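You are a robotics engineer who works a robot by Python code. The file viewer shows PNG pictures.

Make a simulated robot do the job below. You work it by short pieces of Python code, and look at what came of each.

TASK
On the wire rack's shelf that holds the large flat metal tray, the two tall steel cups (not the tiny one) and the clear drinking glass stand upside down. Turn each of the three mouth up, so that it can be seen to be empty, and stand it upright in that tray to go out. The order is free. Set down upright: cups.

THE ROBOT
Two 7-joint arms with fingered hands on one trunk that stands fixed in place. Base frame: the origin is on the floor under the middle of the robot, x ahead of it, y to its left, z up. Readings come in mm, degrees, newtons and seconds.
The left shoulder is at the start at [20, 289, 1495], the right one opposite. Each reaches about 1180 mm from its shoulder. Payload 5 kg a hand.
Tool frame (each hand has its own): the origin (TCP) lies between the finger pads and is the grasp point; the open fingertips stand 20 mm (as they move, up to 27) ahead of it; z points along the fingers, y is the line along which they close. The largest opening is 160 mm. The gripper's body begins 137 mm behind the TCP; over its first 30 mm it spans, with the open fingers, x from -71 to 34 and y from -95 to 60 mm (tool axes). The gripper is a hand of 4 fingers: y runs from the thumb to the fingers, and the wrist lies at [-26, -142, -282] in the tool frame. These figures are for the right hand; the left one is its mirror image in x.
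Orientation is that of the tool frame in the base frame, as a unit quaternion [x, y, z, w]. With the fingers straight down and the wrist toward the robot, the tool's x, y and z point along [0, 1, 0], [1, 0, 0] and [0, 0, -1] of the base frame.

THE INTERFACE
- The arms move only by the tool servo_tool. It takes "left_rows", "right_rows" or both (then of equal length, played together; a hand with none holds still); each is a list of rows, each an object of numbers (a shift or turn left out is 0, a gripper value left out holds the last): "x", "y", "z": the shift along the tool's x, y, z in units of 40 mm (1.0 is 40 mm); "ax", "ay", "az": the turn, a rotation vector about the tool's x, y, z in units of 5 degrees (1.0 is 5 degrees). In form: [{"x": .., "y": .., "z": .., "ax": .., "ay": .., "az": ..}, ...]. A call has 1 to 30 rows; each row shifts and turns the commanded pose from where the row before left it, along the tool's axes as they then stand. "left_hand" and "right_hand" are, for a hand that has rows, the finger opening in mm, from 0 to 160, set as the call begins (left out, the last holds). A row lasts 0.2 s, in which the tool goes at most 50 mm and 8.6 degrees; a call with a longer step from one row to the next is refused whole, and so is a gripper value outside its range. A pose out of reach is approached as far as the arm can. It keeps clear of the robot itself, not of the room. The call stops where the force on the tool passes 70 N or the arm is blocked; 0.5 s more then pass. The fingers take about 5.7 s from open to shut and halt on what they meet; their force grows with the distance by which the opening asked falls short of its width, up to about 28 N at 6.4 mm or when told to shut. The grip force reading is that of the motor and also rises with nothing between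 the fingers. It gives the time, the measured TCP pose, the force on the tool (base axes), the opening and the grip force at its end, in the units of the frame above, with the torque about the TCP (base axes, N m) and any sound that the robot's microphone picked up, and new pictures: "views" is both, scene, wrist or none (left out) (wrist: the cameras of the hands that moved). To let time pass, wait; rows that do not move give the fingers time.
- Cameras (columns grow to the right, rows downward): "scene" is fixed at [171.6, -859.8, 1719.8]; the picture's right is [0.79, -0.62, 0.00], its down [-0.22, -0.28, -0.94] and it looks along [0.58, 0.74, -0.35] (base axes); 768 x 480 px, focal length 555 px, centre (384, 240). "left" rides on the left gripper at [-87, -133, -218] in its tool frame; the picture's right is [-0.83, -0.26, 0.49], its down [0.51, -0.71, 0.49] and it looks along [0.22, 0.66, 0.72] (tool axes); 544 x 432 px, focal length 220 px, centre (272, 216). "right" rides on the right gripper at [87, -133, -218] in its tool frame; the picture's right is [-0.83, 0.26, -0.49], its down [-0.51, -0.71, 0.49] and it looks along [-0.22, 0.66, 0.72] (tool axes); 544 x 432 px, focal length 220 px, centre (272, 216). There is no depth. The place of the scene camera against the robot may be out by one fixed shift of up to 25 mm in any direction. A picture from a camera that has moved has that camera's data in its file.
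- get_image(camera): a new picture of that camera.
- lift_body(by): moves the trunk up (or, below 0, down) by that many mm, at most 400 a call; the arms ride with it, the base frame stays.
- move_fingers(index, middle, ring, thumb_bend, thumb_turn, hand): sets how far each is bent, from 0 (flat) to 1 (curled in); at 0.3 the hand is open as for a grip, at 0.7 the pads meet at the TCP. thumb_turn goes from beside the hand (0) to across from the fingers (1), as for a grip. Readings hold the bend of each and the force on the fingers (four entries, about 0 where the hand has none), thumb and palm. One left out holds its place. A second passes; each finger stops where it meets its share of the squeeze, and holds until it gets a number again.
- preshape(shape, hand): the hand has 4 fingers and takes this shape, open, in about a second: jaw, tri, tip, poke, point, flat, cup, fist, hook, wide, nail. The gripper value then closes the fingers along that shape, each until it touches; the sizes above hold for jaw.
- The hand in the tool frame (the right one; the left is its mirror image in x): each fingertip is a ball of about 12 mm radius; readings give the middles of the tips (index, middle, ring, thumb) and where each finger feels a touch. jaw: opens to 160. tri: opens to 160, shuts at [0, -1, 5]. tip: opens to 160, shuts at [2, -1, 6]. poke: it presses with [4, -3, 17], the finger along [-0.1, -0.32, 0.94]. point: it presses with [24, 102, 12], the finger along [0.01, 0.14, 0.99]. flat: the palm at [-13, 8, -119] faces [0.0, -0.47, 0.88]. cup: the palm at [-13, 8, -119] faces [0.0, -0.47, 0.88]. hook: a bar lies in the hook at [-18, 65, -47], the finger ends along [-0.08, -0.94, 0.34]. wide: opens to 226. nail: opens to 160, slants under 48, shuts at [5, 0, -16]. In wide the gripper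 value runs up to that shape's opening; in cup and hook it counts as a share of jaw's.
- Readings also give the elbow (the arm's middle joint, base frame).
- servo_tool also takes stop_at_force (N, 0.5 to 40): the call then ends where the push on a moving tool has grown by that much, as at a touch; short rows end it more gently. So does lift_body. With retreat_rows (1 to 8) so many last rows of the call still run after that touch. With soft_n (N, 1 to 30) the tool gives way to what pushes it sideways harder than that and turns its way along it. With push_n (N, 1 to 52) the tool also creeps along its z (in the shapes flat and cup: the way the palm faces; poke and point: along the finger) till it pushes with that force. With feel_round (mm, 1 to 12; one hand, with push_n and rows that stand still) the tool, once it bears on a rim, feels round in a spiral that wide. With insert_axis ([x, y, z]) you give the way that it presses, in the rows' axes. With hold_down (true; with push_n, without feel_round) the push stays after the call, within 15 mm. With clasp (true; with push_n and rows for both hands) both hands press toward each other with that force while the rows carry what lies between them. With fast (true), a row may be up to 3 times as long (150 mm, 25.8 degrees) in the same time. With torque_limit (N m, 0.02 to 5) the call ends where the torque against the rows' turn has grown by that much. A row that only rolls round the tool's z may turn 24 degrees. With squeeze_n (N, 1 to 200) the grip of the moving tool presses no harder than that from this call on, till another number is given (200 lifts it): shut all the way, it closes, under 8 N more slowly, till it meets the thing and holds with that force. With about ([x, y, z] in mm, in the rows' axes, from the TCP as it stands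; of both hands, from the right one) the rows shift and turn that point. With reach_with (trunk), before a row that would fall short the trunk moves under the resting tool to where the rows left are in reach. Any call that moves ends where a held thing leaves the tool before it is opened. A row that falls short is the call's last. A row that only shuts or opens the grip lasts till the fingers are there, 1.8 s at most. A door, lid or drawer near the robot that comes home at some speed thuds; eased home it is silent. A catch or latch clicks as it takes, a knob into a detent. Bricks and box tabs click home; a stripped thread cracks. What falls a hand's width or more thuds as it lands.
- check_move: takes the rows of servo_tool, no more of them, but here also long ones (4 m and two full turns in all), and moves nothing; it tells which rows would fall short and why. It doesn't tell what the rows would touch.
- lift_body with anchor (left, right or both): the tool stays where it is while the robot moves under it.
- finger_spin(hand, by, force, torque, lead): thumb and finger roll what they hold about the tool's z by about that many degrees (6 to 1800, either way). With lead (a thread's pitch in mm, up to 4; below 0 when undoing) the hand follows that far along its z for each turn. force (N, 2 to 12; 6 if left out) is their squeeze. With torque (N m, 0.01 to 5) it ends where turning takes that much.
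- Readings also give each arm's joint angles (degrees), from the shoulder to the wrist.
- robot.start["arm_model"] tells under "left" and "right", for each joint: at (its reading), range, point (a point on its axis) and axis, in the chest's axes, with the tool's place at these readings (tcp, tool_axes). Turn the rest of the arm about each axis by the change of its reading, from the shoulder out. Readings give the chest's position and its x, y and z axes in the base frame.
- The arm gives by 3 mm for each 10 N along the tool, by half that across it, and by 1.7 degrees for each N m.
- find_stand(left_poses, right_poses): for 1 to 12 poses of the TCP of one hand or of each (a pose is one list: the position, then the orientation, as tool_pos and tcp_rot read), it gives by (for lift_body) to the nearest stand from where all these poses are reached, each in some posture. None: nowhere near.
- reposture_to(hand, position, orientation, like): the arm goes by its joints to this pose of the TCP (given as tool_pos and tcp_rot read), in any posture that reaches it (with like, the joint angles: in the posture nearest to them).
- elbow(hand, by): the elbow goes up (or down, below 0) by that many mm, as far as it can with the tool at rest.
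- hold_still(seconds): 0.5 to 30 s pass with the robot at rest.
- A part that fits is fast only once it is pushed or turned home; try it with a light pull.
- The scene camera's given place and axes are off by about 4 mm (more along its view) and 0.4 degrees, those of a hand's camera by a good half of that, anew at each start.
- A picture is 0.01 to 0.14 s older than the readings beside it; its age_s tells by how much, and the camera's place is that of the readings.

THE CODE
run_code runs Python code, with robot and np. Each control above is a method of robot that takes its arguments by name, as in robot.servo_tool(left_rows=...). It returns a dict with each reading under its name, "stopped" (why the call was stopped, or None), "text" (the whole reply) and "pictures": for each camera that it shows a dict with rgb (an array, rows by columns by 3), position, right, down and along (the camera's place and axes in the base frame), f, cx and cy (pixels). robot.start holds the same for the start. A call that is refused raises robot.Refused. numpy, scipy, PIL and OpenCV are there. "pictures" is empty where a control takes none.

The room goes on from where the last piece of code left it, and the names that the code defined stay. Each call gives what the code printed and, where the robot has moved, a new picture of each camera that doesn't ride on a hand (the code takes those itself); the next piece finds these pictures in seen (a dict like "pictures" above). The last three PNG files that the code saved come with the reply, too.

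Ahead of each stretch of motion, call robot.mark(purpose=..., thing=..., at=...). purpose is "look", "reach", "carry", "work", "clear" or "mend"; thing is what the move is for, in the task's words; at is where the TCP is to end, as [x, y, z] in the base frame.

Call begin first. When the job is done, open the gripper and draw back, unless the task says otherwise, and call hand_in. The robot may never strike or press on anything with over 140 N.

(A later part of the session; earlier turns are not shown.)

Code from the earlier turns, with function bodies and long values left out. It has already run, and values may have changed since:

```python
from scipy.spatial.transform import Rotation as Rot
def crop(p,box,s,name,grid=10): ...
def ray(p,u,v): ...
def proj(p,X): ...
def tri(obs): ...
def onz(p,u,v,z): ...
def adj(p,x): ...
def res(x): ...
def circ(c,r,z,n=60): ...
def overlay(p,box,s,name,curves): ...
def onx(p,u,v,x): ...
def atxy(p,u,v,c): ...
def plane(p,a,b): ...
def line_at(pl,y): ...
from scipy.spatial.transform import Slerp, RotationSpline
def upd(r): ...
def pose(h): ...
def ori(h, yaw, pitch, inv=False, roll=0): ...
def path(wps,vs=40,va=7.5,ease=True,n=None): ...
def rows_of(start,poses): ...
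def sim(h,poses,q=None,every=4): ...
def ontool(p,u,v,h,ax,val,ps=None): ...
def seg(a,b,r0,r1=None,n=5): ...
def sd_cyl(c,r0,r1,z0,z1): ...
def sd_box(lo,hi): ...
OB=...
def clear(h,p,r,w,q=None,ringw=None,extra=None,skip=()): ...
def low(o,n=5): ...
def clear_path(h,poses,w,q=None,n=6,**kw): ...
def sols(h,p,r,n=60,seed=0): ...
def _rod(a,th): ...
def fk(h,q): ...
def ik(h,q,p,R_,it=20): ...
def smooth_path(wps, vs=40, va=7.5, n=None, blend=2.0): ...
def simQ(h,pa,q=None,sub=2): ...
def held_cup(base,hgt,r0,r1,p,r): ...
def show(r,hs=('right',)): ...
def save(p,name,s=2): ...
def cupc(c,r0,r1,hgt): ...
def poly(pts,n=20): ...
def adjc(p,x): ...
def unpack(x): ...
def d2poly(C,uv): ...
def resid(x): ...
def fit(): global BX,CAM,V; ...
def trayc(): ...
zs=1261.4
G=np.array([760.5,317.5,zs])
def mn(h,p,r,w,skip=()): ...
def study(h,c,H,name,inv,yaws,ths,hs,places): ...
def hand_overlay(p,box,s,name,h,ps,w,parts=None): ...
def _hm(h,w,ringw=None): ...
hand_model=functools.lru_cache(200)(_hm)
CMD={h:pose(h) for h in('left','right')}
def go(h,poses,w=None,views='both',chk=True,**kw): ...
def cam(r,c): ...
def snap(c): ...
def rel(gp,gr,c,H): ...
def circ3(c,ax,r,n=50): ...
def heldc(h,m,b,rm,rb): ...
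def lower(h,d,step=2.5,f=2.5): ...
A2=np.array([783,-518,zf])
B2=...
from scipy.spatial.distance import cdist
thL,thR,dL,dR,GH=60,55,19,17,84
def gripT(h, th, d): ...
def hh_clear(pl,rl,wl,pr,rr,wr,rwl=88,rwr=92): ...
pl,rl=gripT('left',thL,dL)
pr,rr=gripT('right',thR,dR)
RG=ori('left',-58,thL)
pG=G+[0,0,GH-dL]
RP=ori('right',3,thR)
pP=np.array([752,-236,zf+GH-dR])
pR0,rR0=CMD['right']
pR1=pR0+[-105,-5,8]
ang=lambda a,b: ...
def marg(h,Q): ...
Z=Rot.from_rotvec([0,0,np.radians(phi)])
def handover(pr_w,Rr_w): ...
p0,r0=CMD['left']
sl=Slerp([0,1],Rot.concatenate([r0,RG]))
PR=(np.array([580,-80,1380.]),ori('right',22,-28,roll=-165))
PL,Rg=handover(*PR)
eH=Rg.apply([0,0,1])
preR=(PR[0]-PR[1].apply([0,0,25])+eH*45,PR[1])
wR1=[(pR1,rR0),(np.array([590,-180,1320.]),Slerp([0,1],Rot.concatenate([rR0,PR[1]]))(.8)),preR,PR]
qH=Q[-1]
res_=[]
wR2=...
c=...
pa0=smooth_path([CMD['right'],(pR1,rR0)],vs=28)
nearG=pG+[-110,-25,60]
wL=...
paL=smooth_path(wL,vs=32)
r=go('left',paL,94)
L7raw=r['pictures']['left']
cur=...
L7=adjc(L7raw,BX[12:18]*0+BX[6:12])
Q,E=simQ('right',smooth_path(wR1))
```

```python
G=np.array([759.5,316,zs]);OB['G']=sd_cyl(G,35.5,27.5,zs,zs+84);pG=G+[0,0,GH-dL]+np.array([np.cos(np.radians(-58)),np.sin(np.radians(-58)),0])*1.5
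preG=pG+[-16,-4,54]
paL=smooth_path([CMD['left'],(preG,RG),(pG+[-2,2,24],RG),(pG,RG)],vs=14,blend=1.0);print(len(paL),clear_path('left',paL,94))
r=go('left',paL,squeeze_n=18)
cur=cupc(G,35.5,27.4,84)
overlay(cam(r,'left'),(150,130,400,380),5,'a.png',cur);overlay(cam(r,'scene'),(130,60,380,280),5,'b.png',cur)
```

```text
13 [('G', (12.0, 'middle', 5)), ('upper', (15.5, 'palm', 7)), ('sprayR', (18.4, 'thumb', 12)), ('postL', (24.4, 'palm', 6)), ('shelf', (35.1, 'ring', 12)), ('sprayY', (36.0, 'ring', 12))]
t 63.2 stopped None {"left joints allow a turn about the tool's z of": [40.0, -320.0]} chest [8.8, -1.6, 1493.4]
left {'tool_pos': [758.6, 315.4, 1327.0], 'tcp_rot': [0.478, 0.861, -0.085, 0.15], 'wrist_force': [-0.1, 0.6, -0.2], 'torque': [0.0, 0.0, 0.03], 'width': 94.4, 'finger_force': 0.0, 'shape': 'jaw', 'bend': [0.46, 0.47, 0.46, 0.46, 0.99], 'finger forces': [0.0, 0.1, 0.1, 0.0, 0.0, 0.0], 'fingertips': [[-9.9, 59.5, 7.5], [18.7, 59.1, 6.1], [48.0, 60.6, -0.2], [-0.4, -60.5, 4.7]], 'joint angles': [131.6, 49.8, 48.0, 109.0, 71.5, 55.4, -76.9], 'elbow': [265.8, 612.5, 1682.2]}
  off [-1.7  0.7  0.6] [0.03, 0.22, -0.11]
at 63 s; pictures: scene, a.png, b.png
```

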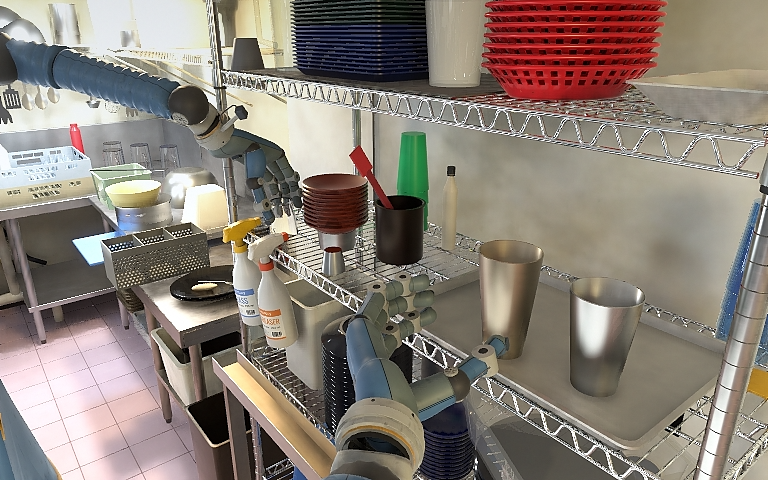

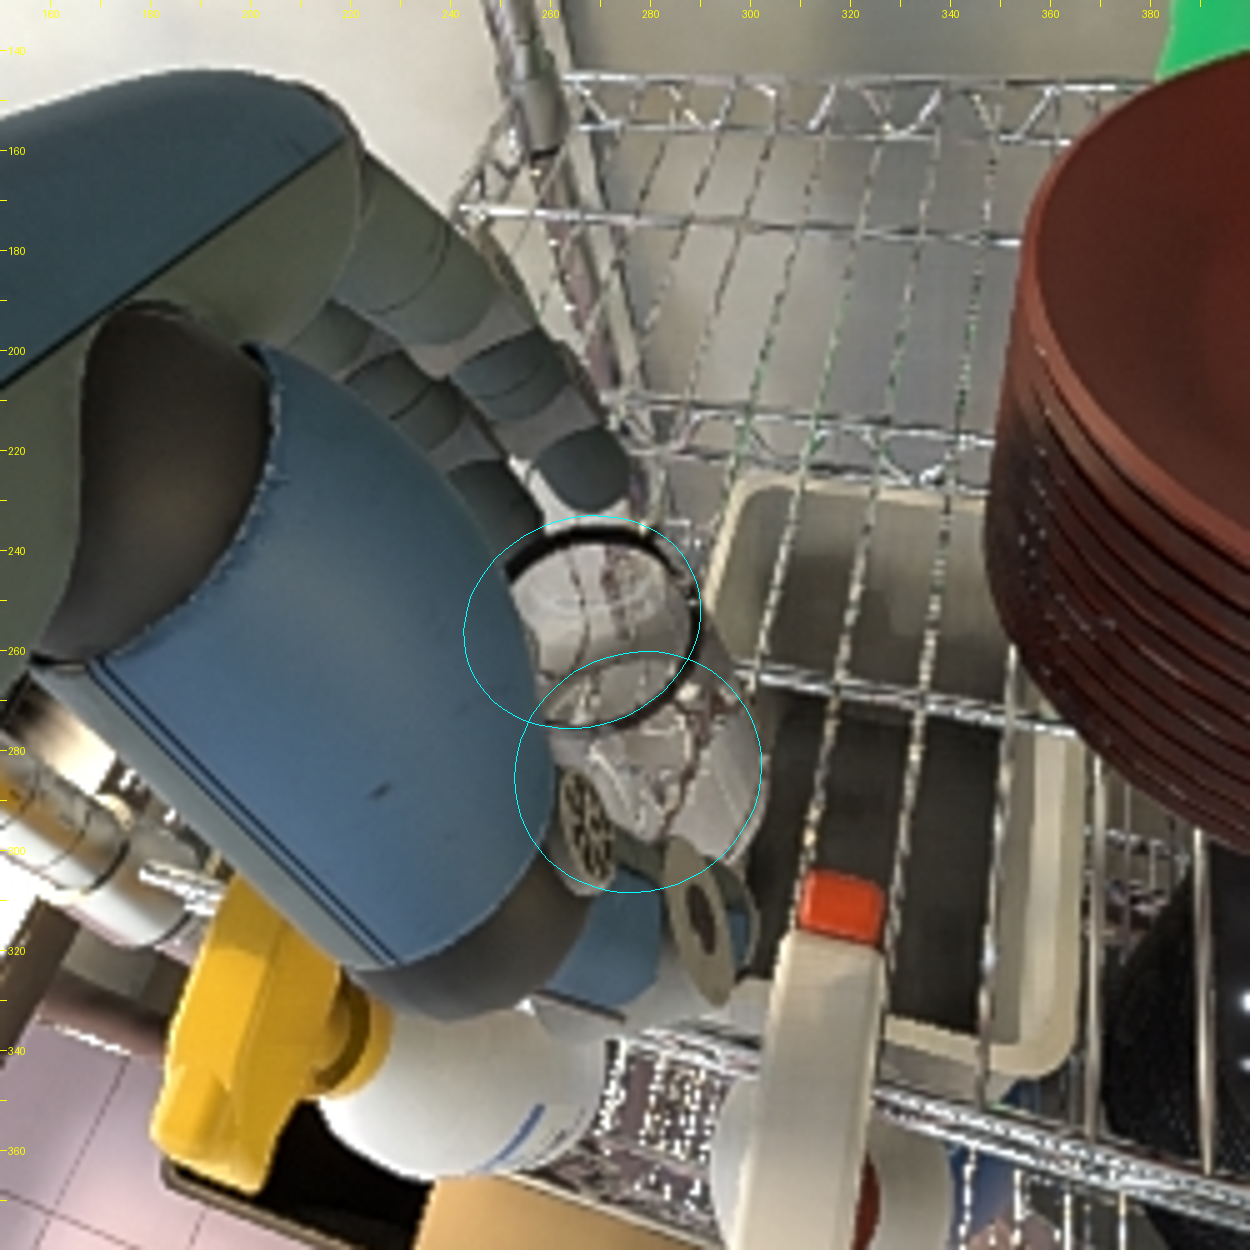

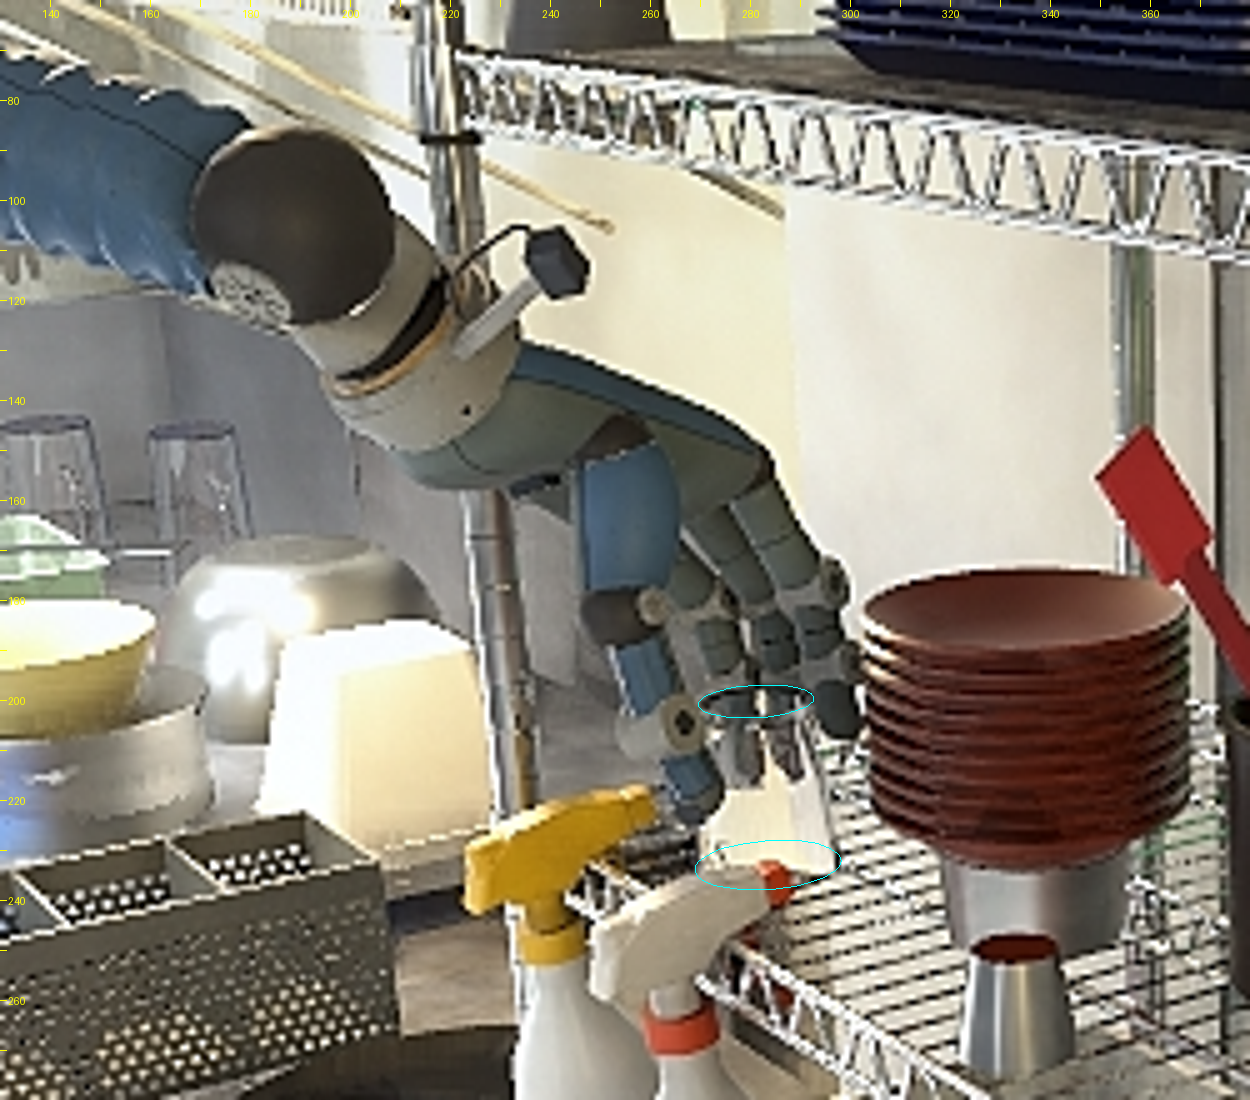

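```python
r=upd(robot.move_fingers(index=0.7,middle=0.7,thumb_bend=0.7,hand='left'));show(r,('left',))
overlay(snap('left'),(150,130,400,380),5,'a.png',cur);overlay(snap('scene'),(220,150,340,260),10,'b.png',cur)
```

```text
t 64.6 stopped None {'left_mean force': [-0.1, -0.17, 0.08], 'left_touch': [[-11.2, 39.4, 11.8], [15.7, 41.4, 16.0], None, [-3.6, -13.1, 8.4]], 'right_mean force': [-0.17, -0.11, 0.16]} chest [8.5, -1.7, 1493.4]
left {'tool_pos': [759.1, 315.5, 1328.2], 'tcp_rot': [0.478, 0.861, -0.084, 0.151], 'wrist_force': [-0.3, 0.3, 1.8], 'torque': [0.07, -0.11, 0.05], 'width': 59.6, 'finger_force': 9.9, 'shape': 'fingers', 'bend': [0.49, 0.49, 0.46, 0.67, 1.0], 'finger forces': [5.6, 3.8, 0.1, 0.1, 10.4, 0.0], 'fingertips': [[-13.3, 49.9, 10.7], [22.2, 48.8, 11.8], [48.0, 60.6, -0.2], [-3.6, -24.7, 6.3]], 'joint angles': [131.7, 49.8, 48.0, 109.0, 71.4, 55.4, -76.8], 'elbow': [265.8, 612.5, 1682.2]}
at 65 s; pictures: scene, a.png, b.png
```

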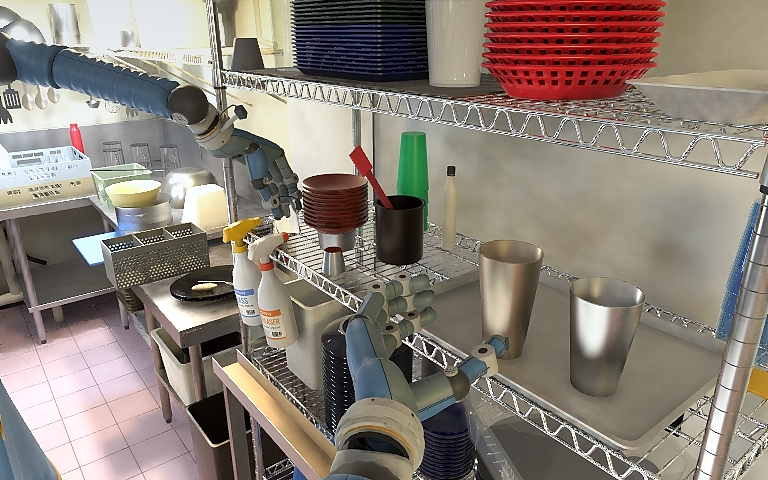

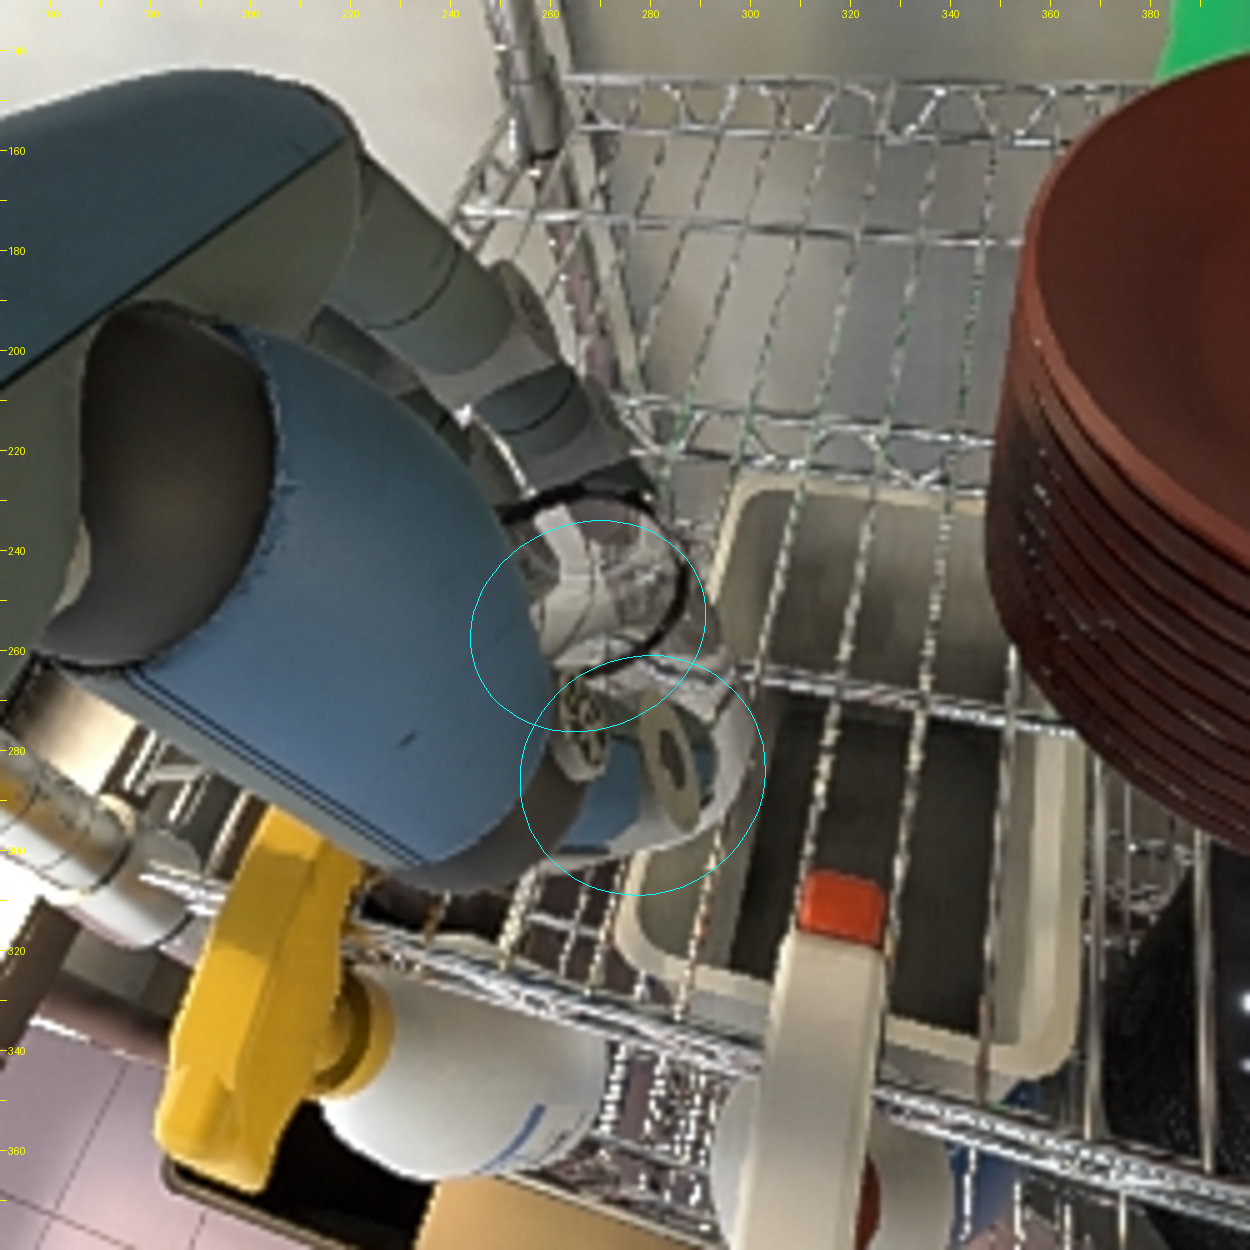

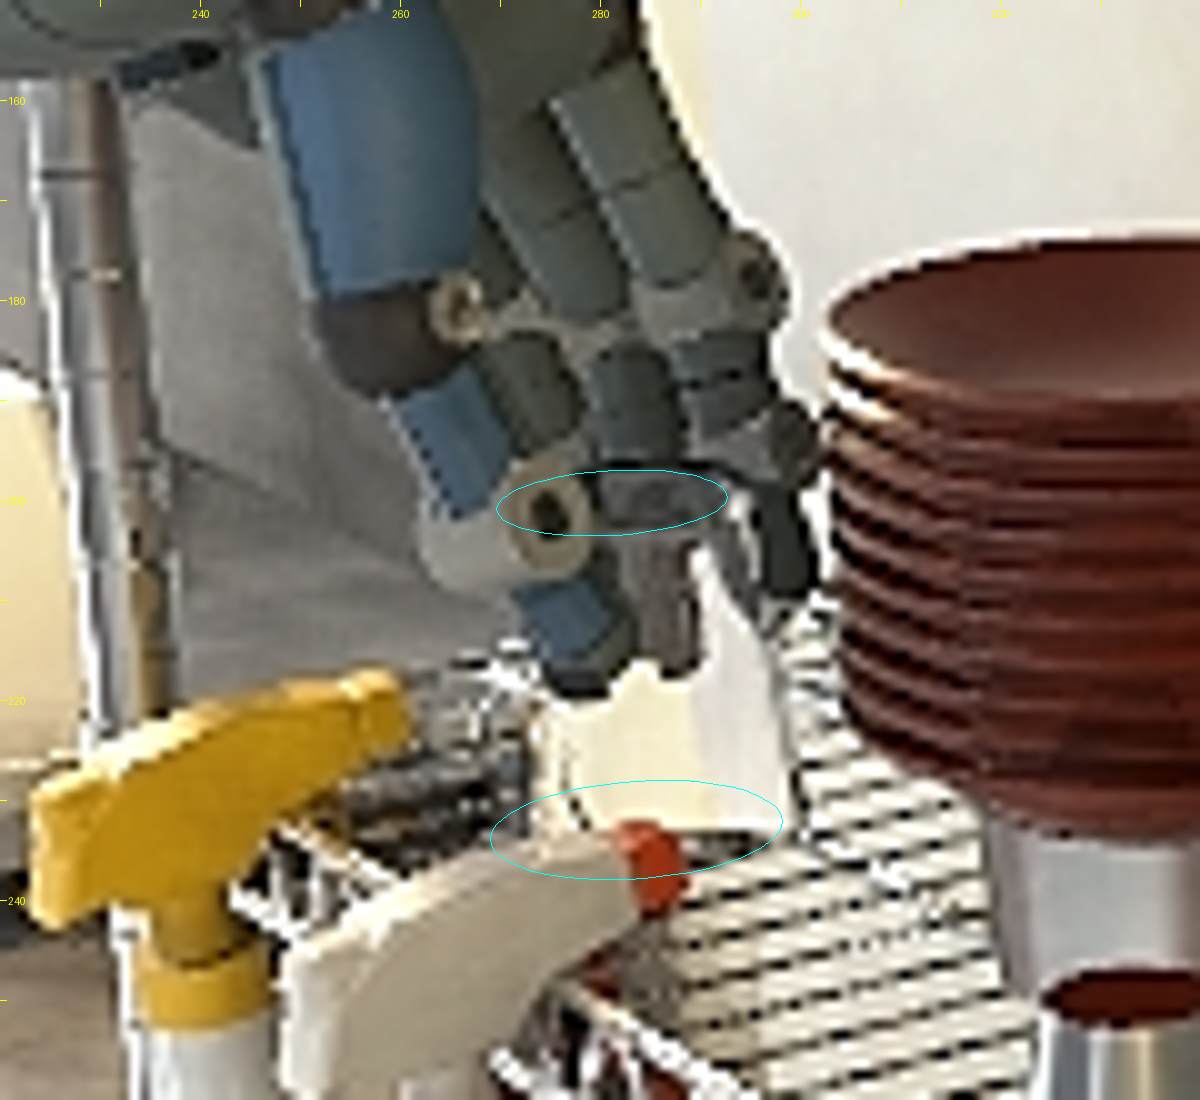

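```python
gp,gr=pose('left')
T=gr.apply(np.array([t for t in r['left_touch'] if t is not None]))+gp;print(T)
F=gr.apply(np.array(r['left_fingertips'])[[0,1,3]])+gp
for Pn in(T,F):
    s=np.linalg.solve(np.c_[2*Pn[:,:2],np.ones(3)],(Pn[:,:2]**2).sum(1));print(s[:2],np.sqrt(s[2]+s[:2]@s[:2]))
Gn=np.array([770.5,324,zs]);cur=cupc(Gn,35,27,84)
overlay(snap('left'),(220,200,330,320),9,'a.png',cur);overlay(snap('scene'),(220,150,340,260),10,'b.png',cur)
for y0,x0,z0,f in[(-180,590,1320,.8),(-200,620,1335,.3),(-150,620,1330,.3),(-150,600,1325,.1)]:
    w_=[CMD['right'],(np.array([x0,y0,z0],float),Slerp([0,1],Rot.concatenate([rR0,PR[1]]))(f)),preR,PR]
    pa=smooth_path(w_);Q,E=simQ('right',pa);print(y0,x0,f,Q[-1].round(),marg('right',Q).round(),round(E,2),clear_path('right',pa,100,n=2),robot.check_move(right_rows=rows_of(CMD['right'],smooth_path(w_,n=10)+smooth_path([PR]+wR2,n=20)))['text'][:60])
```

```text
[[ 800.2  324.  1320.9]
 [ 789.3  345.3 1307.8]
 [ 751.3  303.3 1321.5]]
[771.8 322.9] 28.41342137139837
[771.4 322.2] 39.00945130977378
-180 590 0.8 [ 170.  130.  -21.  137. -164.   23.  -65.] 0.0 0.26 [('rimF', (48.4, 'thumb', 2)), ('B', (56.8, 'thumb', 1))] every row is in reach
right fingertips at the last pose, as 
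-200 620 0.3 [ 170.  130.  -21.  137. -164.   23.  -65.] 0.0 0.26 [('rimF', (49.5, 'index', 0)), ('B', (53.0, 'thumb', 1))] every row is in reach
right fingertips at the last pose, as 
-150 620 0.3 [ 170.  130.  -21.  137. -164.   23.  -65.] 0.0 0.26 [('rimF', (48.7, 'thumb', 4)), ('B', (51.8, 'thumb', 1))] every row is in reach
right fingertips at the last pose, as 
-150 600 0.1 [ 170.  147.   -8.  138.  -54.  -25. -172.] 0.0 0.22 [('rimF', (48.8, 'index', 0)), ('B', (56.8, 'thumb', 1))] every row is in reach
right fingertips at the last pose, as
at 65 s; pictures: scene, a.png, b.png
```

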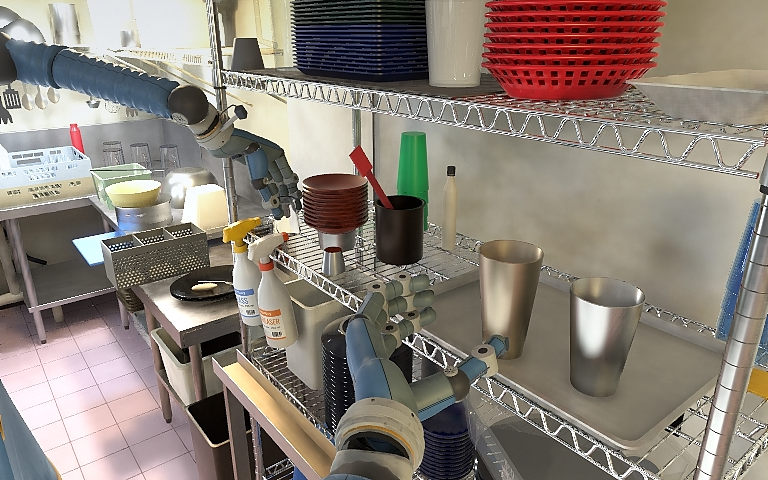

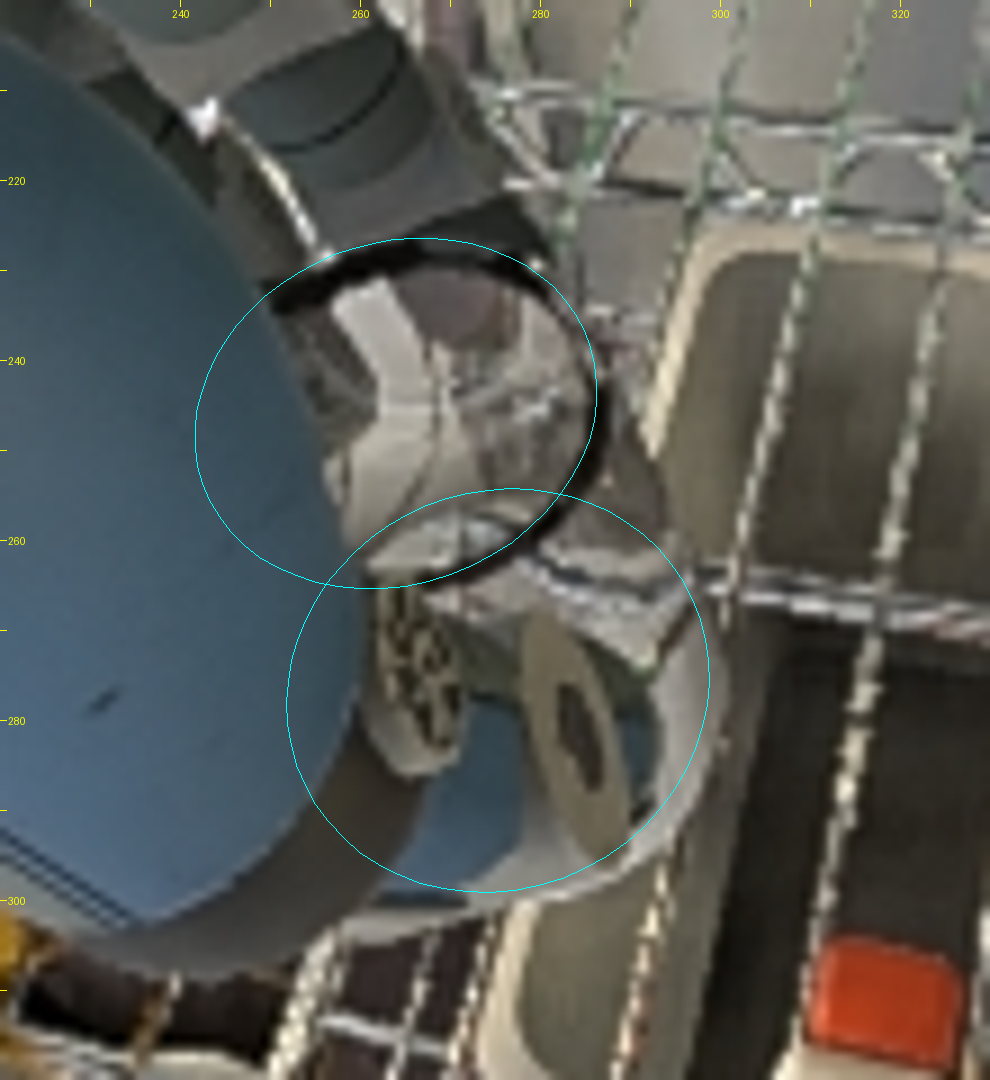

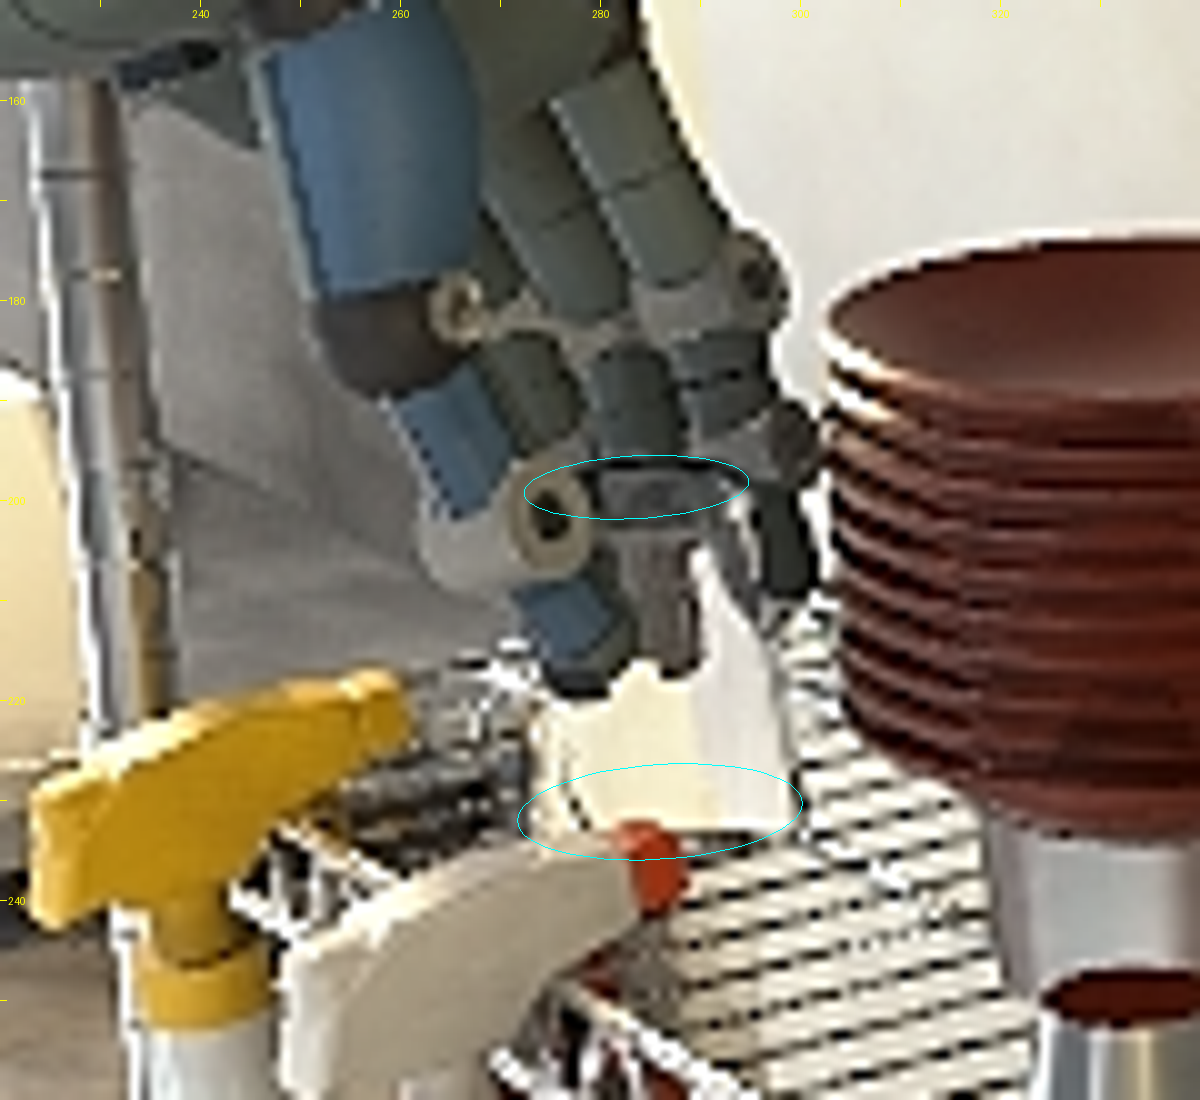

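```python
Gn=np.array([771.6,322.6,zs]);mouthG,baseG=rel(gp,gr,Gn,84)
Rg0=gr*rl.inv();pl=Rg0.inv().apply(gp-(Gn+[0,0,84]));print(pl,Rg0.apply([0,0,1]).round(3).tolist())
PL,Rg=handover(*PR);print(PL[0])
wL2=[CMD['left'],(pG+[-10,-3,44],RG),(pG+[-165,-25,62],RG),(np.array([580,110,1420.]),Slerp([0,1],Rot.concatenate([RG,PL[1]]))(.5)),PL]
pbL=smooth_path(wL2,vs=26,blend=1.2);hg=held_cup(Gn,84,35,27,gp,gr)
print(len(pbL),clear_path('left',pbL,70,ringw=94,skip=('G',)),clear_path('left',pbL[3:],70,ringw=94,extra=hg,skip=('G',)))
print(min(hh_clear(p,r_,94,*CMD['right'],100,94,100) for p,r_ in pbL));sim('left',pbL,every=6)
robot.mark(purpose='carry',thing='clear drinking glass',at=PL[0].tolist())
r=go('left',pbL)
cur=heldc('left',mouthG,baseG,35,27)
overlay(cam(r,'left'),(200,180,350,330),8,'a.png',cur);overlay(cam(r,'scene'),(200,100,400,300),6,'b.png',cur);overlay(snap('right'),(0,0,544,432),2,'c.png',cur)
```

```text
[-0.6 14.4 17.2] [-0.001, 0.001, -1.0]
[ 584.8  -90.3 1430.6]
24 [('postL', (23.7, 'palm', 2)), ('upper', (25.6, 'palm', 1)), ('sprayR', (31.6, 'thumb', 0)), ('sprayY', (39.3, 'ring', 0)), ('shelf', (47.5, 'ring', 0)), ('bowls', (69.4, 'thumb', 0))] [('sprayR', (13.6, 'held', 1)), ('sprayY', (18.0, 'held', 0)), ('postL', (26.1, 'palm', 0)), ('shelf', (27.3, 'held', 0)), ('upper', (38.8, 'palm', 0)), ('bowls', (62.7, 'held', 0))]
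(169.2, 'thumb', 'middle')
0 [133.  50.  48. 109.  73.  56. -77.] el [ 272.  613. 1682.] wr [ 572.  341. 1595.] 
6 [144.  58.  49. 127.  75.  67. -72.] el [ 201.  651. 1690.] wr [ 447.  322. 1640.] 
12 [144.  41.  57. 125.  90.  71. -63.] el [ 254.  557. 1770.] wr [ 431.  192. 1686.] 
18 [140.  20.  65. 109. 104.  75. -63.] el [ 321.  413. 1808.] wr [ 467.   35. 1720.] 
23 [135.   6.  69.  93. 112.  79. -67.] el [ 354.  305. 1800.] wr [ 497.  -78. 1735.] 
t 70.0 stopped None {'left_touch': [[-11.2, 42.9, 10.7], [16.2, 44.0, 15.9], None, [-1.8, -9.9, 7.6]], "left joints allow a turn about the tool's z of": [100.0, -80.0]} chest [8.6, -5.9, 1492.3]
left {'tool_pos': [583.7, -91.0, 1428.6], 'tcp_rot': [0.468, 0.873, -0.138, -0.017], 'wrist_force': [0.9, -0.8, -1.7], 'torque': [-0.03, 0.01, -0.03], 'width': 59.2, 'finger_force': 12.1, 'shape': 'fingers', 'bend': [0.48, 0.48, 0.46, 0.68, 1.0], 'finger forces': [5.9, 6.2, 0.0, 0.0, 11.9, 0.0], 'fingertips': [[-14.3, 51.9, 11.6], [22.5, 51.5, 13.6], [48.0, 60.6, -0.2], [-1.5, -20.5, 6.6]], 'joint angles': [135.4, 6.6, 69.1, 93.4, 112.0, 79.6, -67.0], 'elbow': [344.1, 306.9, 1804.6]}
  off [-1.1 -0.7 -2. ] [0.28, 0.32, 0.01]
at 70 s; pictures: scene, a.png, b.png, c.png
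```

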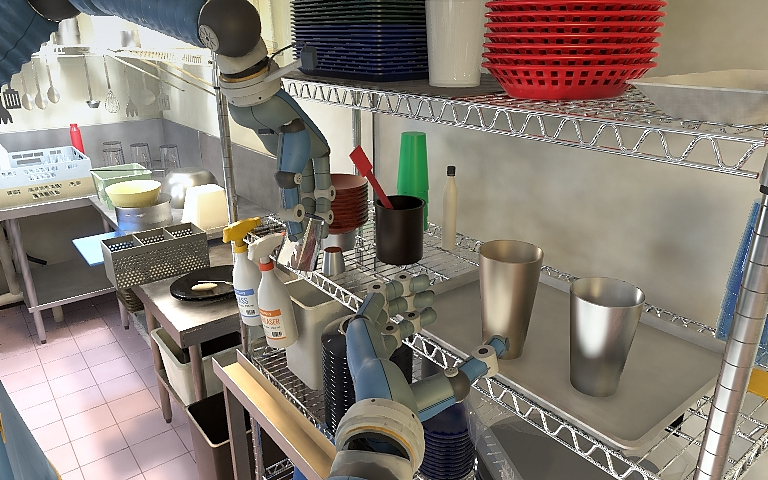

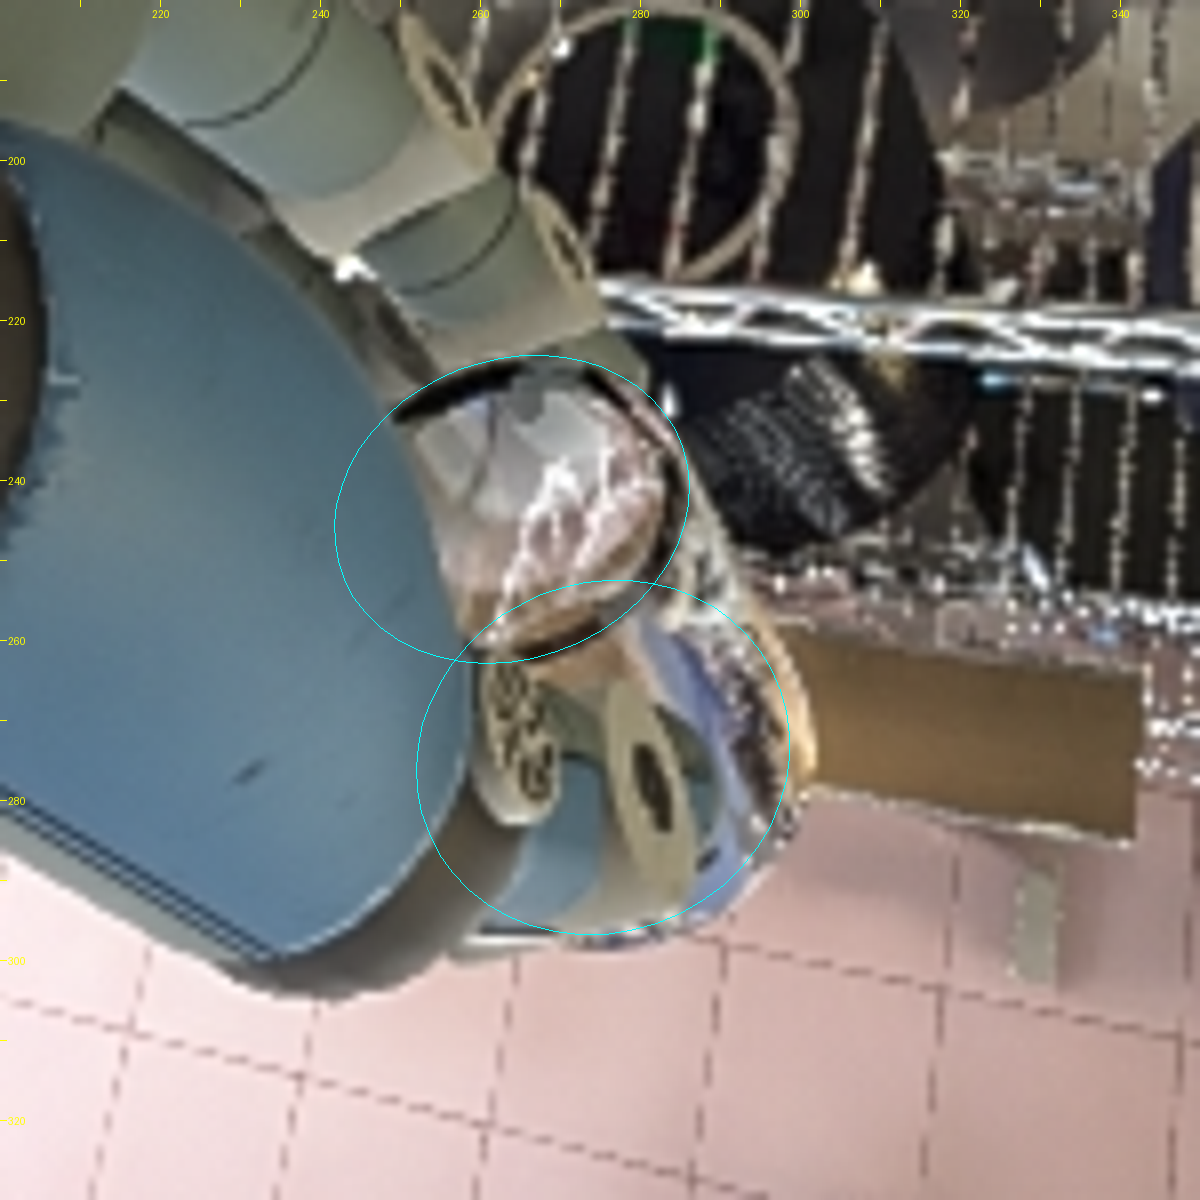

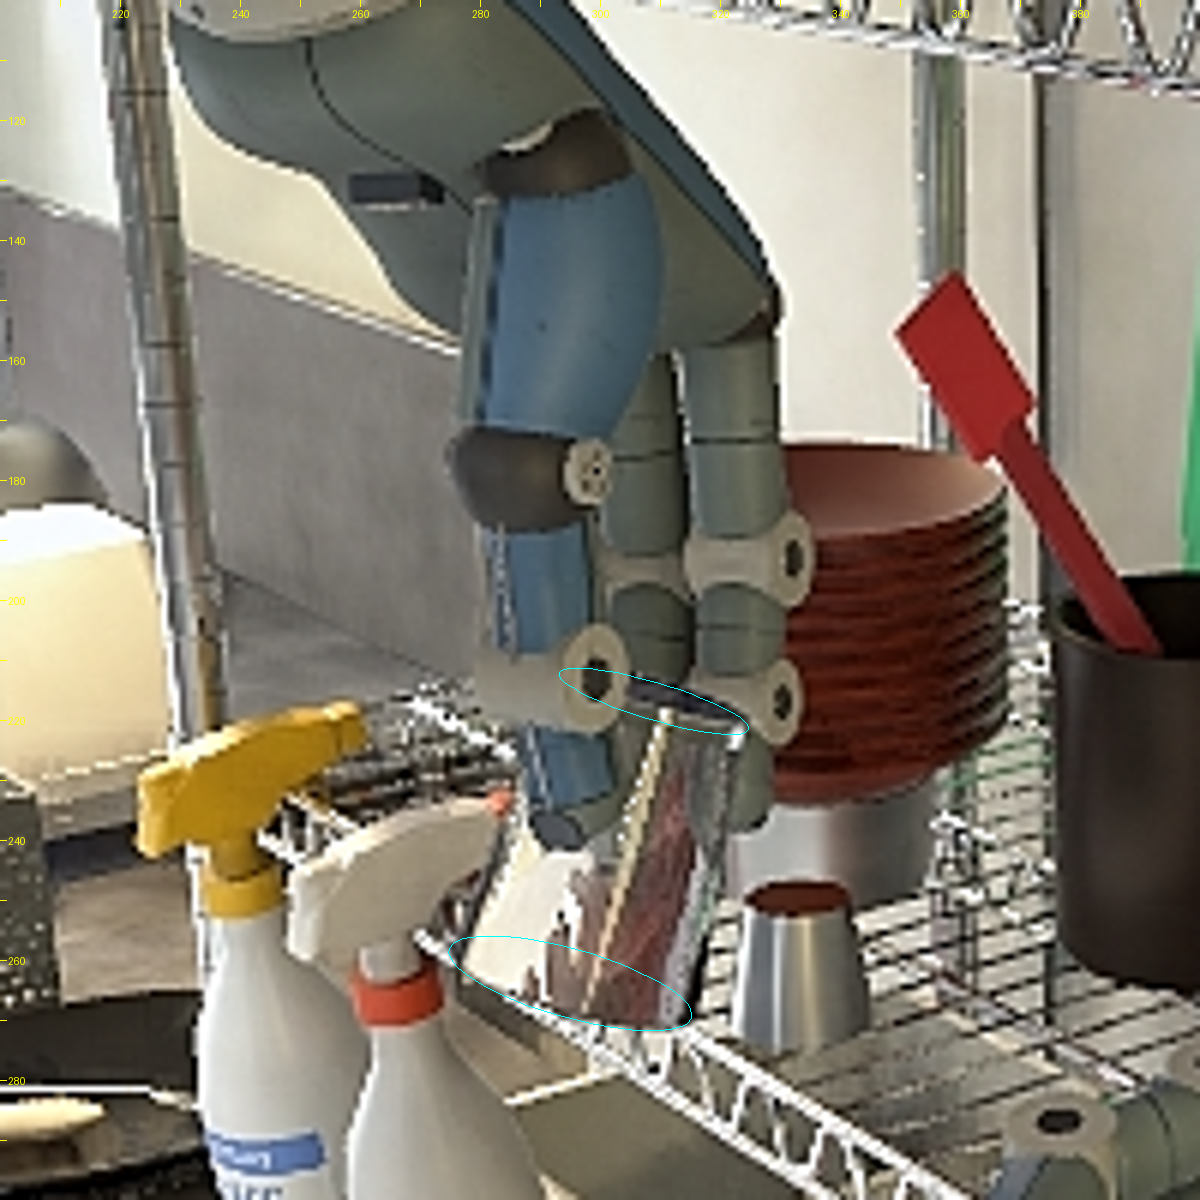

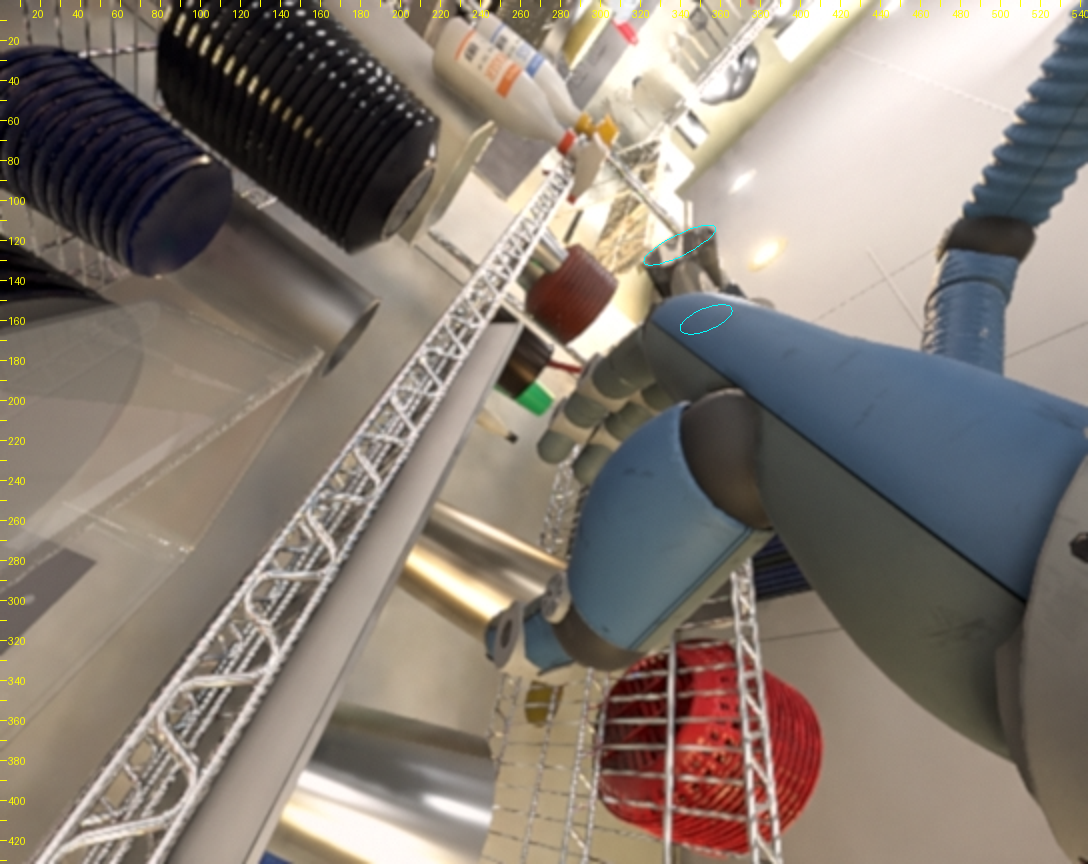

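```python
baseG=baseG+[1,2,1];mouthG=mouthG+[-2.5,2,1.5]
def glass_world():
    p,r_=pose('left');b=r_.apply(baseG)+p;m=r_.apply(mouthG)+p;e=(m-b)/np.linalg.norm(m-b);return b,m,e
def right_target():
    b,m,e=glass_world();e0=Rg.apply([0,0,1]);Rn=Rot.from_rotvec(np.cross(e0,e))*Rg
    return (m-e*dR,Rn*Z*rr),e
PRn,eH=right_target();print(PRn[0],ang(PRn[1],PR[1]))
preR=(PRn[0]-PRn[1].apply([0,0,25])+eH*50,PRn[1])
w_=[CMD['right'],(np.array([595,-215,1305.]),Slerp([0,1],Rot.concatenate([rR0,PRn[1]]))(.6)),(preR[0]+eH*15+[0,-20,0],PRn[1]),preR]
pa=smooth_path(w_,vs=28)
b,m,e=glass_world();GS=np.array([np.r_[x,1] for s in np.linspace(0,1,8) for x in circ3(b+(m-b)*s,e,27+8*s,24)])
def gclear(h,p,r_,w,rw=None):
    M,nm=hand_model(h,w,rw);D=cdist(r_.apply(M[:,:3])+p,GS[:,:3])-M[:,3][:,None];i=D.min(1).argmin();return round(float(D.min()),1),str(nm[i])
print(len(pa),clear_path('right',pa,100,n=3),[gclear('right',p,r_,90)[0] for p,r_ in pa],min(hh_clear(*pose('left'),80,p,r_,90,94,90) for p,r_ in pa))
assert min(gclear('right',p,r_,90)[0] for p,r_ in pa)>10
robot.mark(purpose='reach',thing='clear drinking glass',at=PRn[0].tolist())
r=go('right',pa,88)
cur=heldc('left',mouthG,baseG,35,27)
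overlay(cam(r,'right'),(170,170,400,400),6,'a.png',cur);overlay(cam(r,'scene'),(200,150,400,350),6,'b.png',cur);overlay(snap('left'),(200,180,400,380),6,'c.png',cur)
print(robot.check_move(right_rows=rows_of(CMD['right'],[PRn]+smooth_path([PRn]+wR2,n=28)))['text'])
```

```text
[ 581.1  -81.3 1376.5] 2.085791579497591
14 [('rimF', (44.9, 'thumb', 3)), ('B', (58.7, 'thumb', 1)), ('shelf', (62.5, 'thumb', 5))] [162.7, 145.8, 125.5, 106.9, 89.4, 71.4, 53.5, 37.8, 24.1, 18.1, 20.5, 30.2, 32.9, 30.1] (54.0, 'thumb', 'ring')
t 74.1 stopped None {'left_touch': [[-11.4, 42.5, 11.0], [16.1, 43.7, 15.5], None, [-2.4, -10.0, 8.6]], "right joints allow a turn about the tool's z of": [230.0, -60.0]} chest [10.1, -2.6, 1492.7]
right {'tool_pos': [544.9, -85.0, 1316.5], 'tcp_rot': [-0.05, 0.513, 0.266, 0.815], 'wrist_force': [0.1, -0.4, -0.1], 'torque': [0.02, -0.02, 0.0], 'width': 87.8, 'finger_force': 0.1, 'shape': 'jaw', 'bend': [0.48, 0.48, 0.48, 0.48, 1.0], 'finger forces': [0.0, 0.1, 0.0, 0.0, 0.0, 0.0], 'fingertips': [[10.8, 56.7, 6.3], [-18.9, 57.0, 6.9], [-48.9, 58.1, 0.2], [0.4, -58.8, 5.9]], 'joint angles': [94.0, 45.1, 32.5, 123.5, -102.6, 78.0, -117.2], 'elbow': [348.4, -592.6, 1487.1]}
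  off [-0.1  3.5 -0.9] [-0.29, 0.16, -0.09]
right hand would fall short: row 28, 29 (row 28: the arm would meet the other arm; short by 26.0 mm and 5.0 degrees; the last pose is in reach with the trunk moved by 150.0 mm; with reach_with the robot looks for a place from which the rows are in reach)
right fingertips at the last pose, as now bent (base frame): [[765.0, -291.0, 1343.0], [745.0, -293.0, 1322.0], [720.0, -294.0, 1305.0], [752.0, -177.0, 1337.0]]
at 74 s; pictures: scene, a.png, b.png, c.png
```

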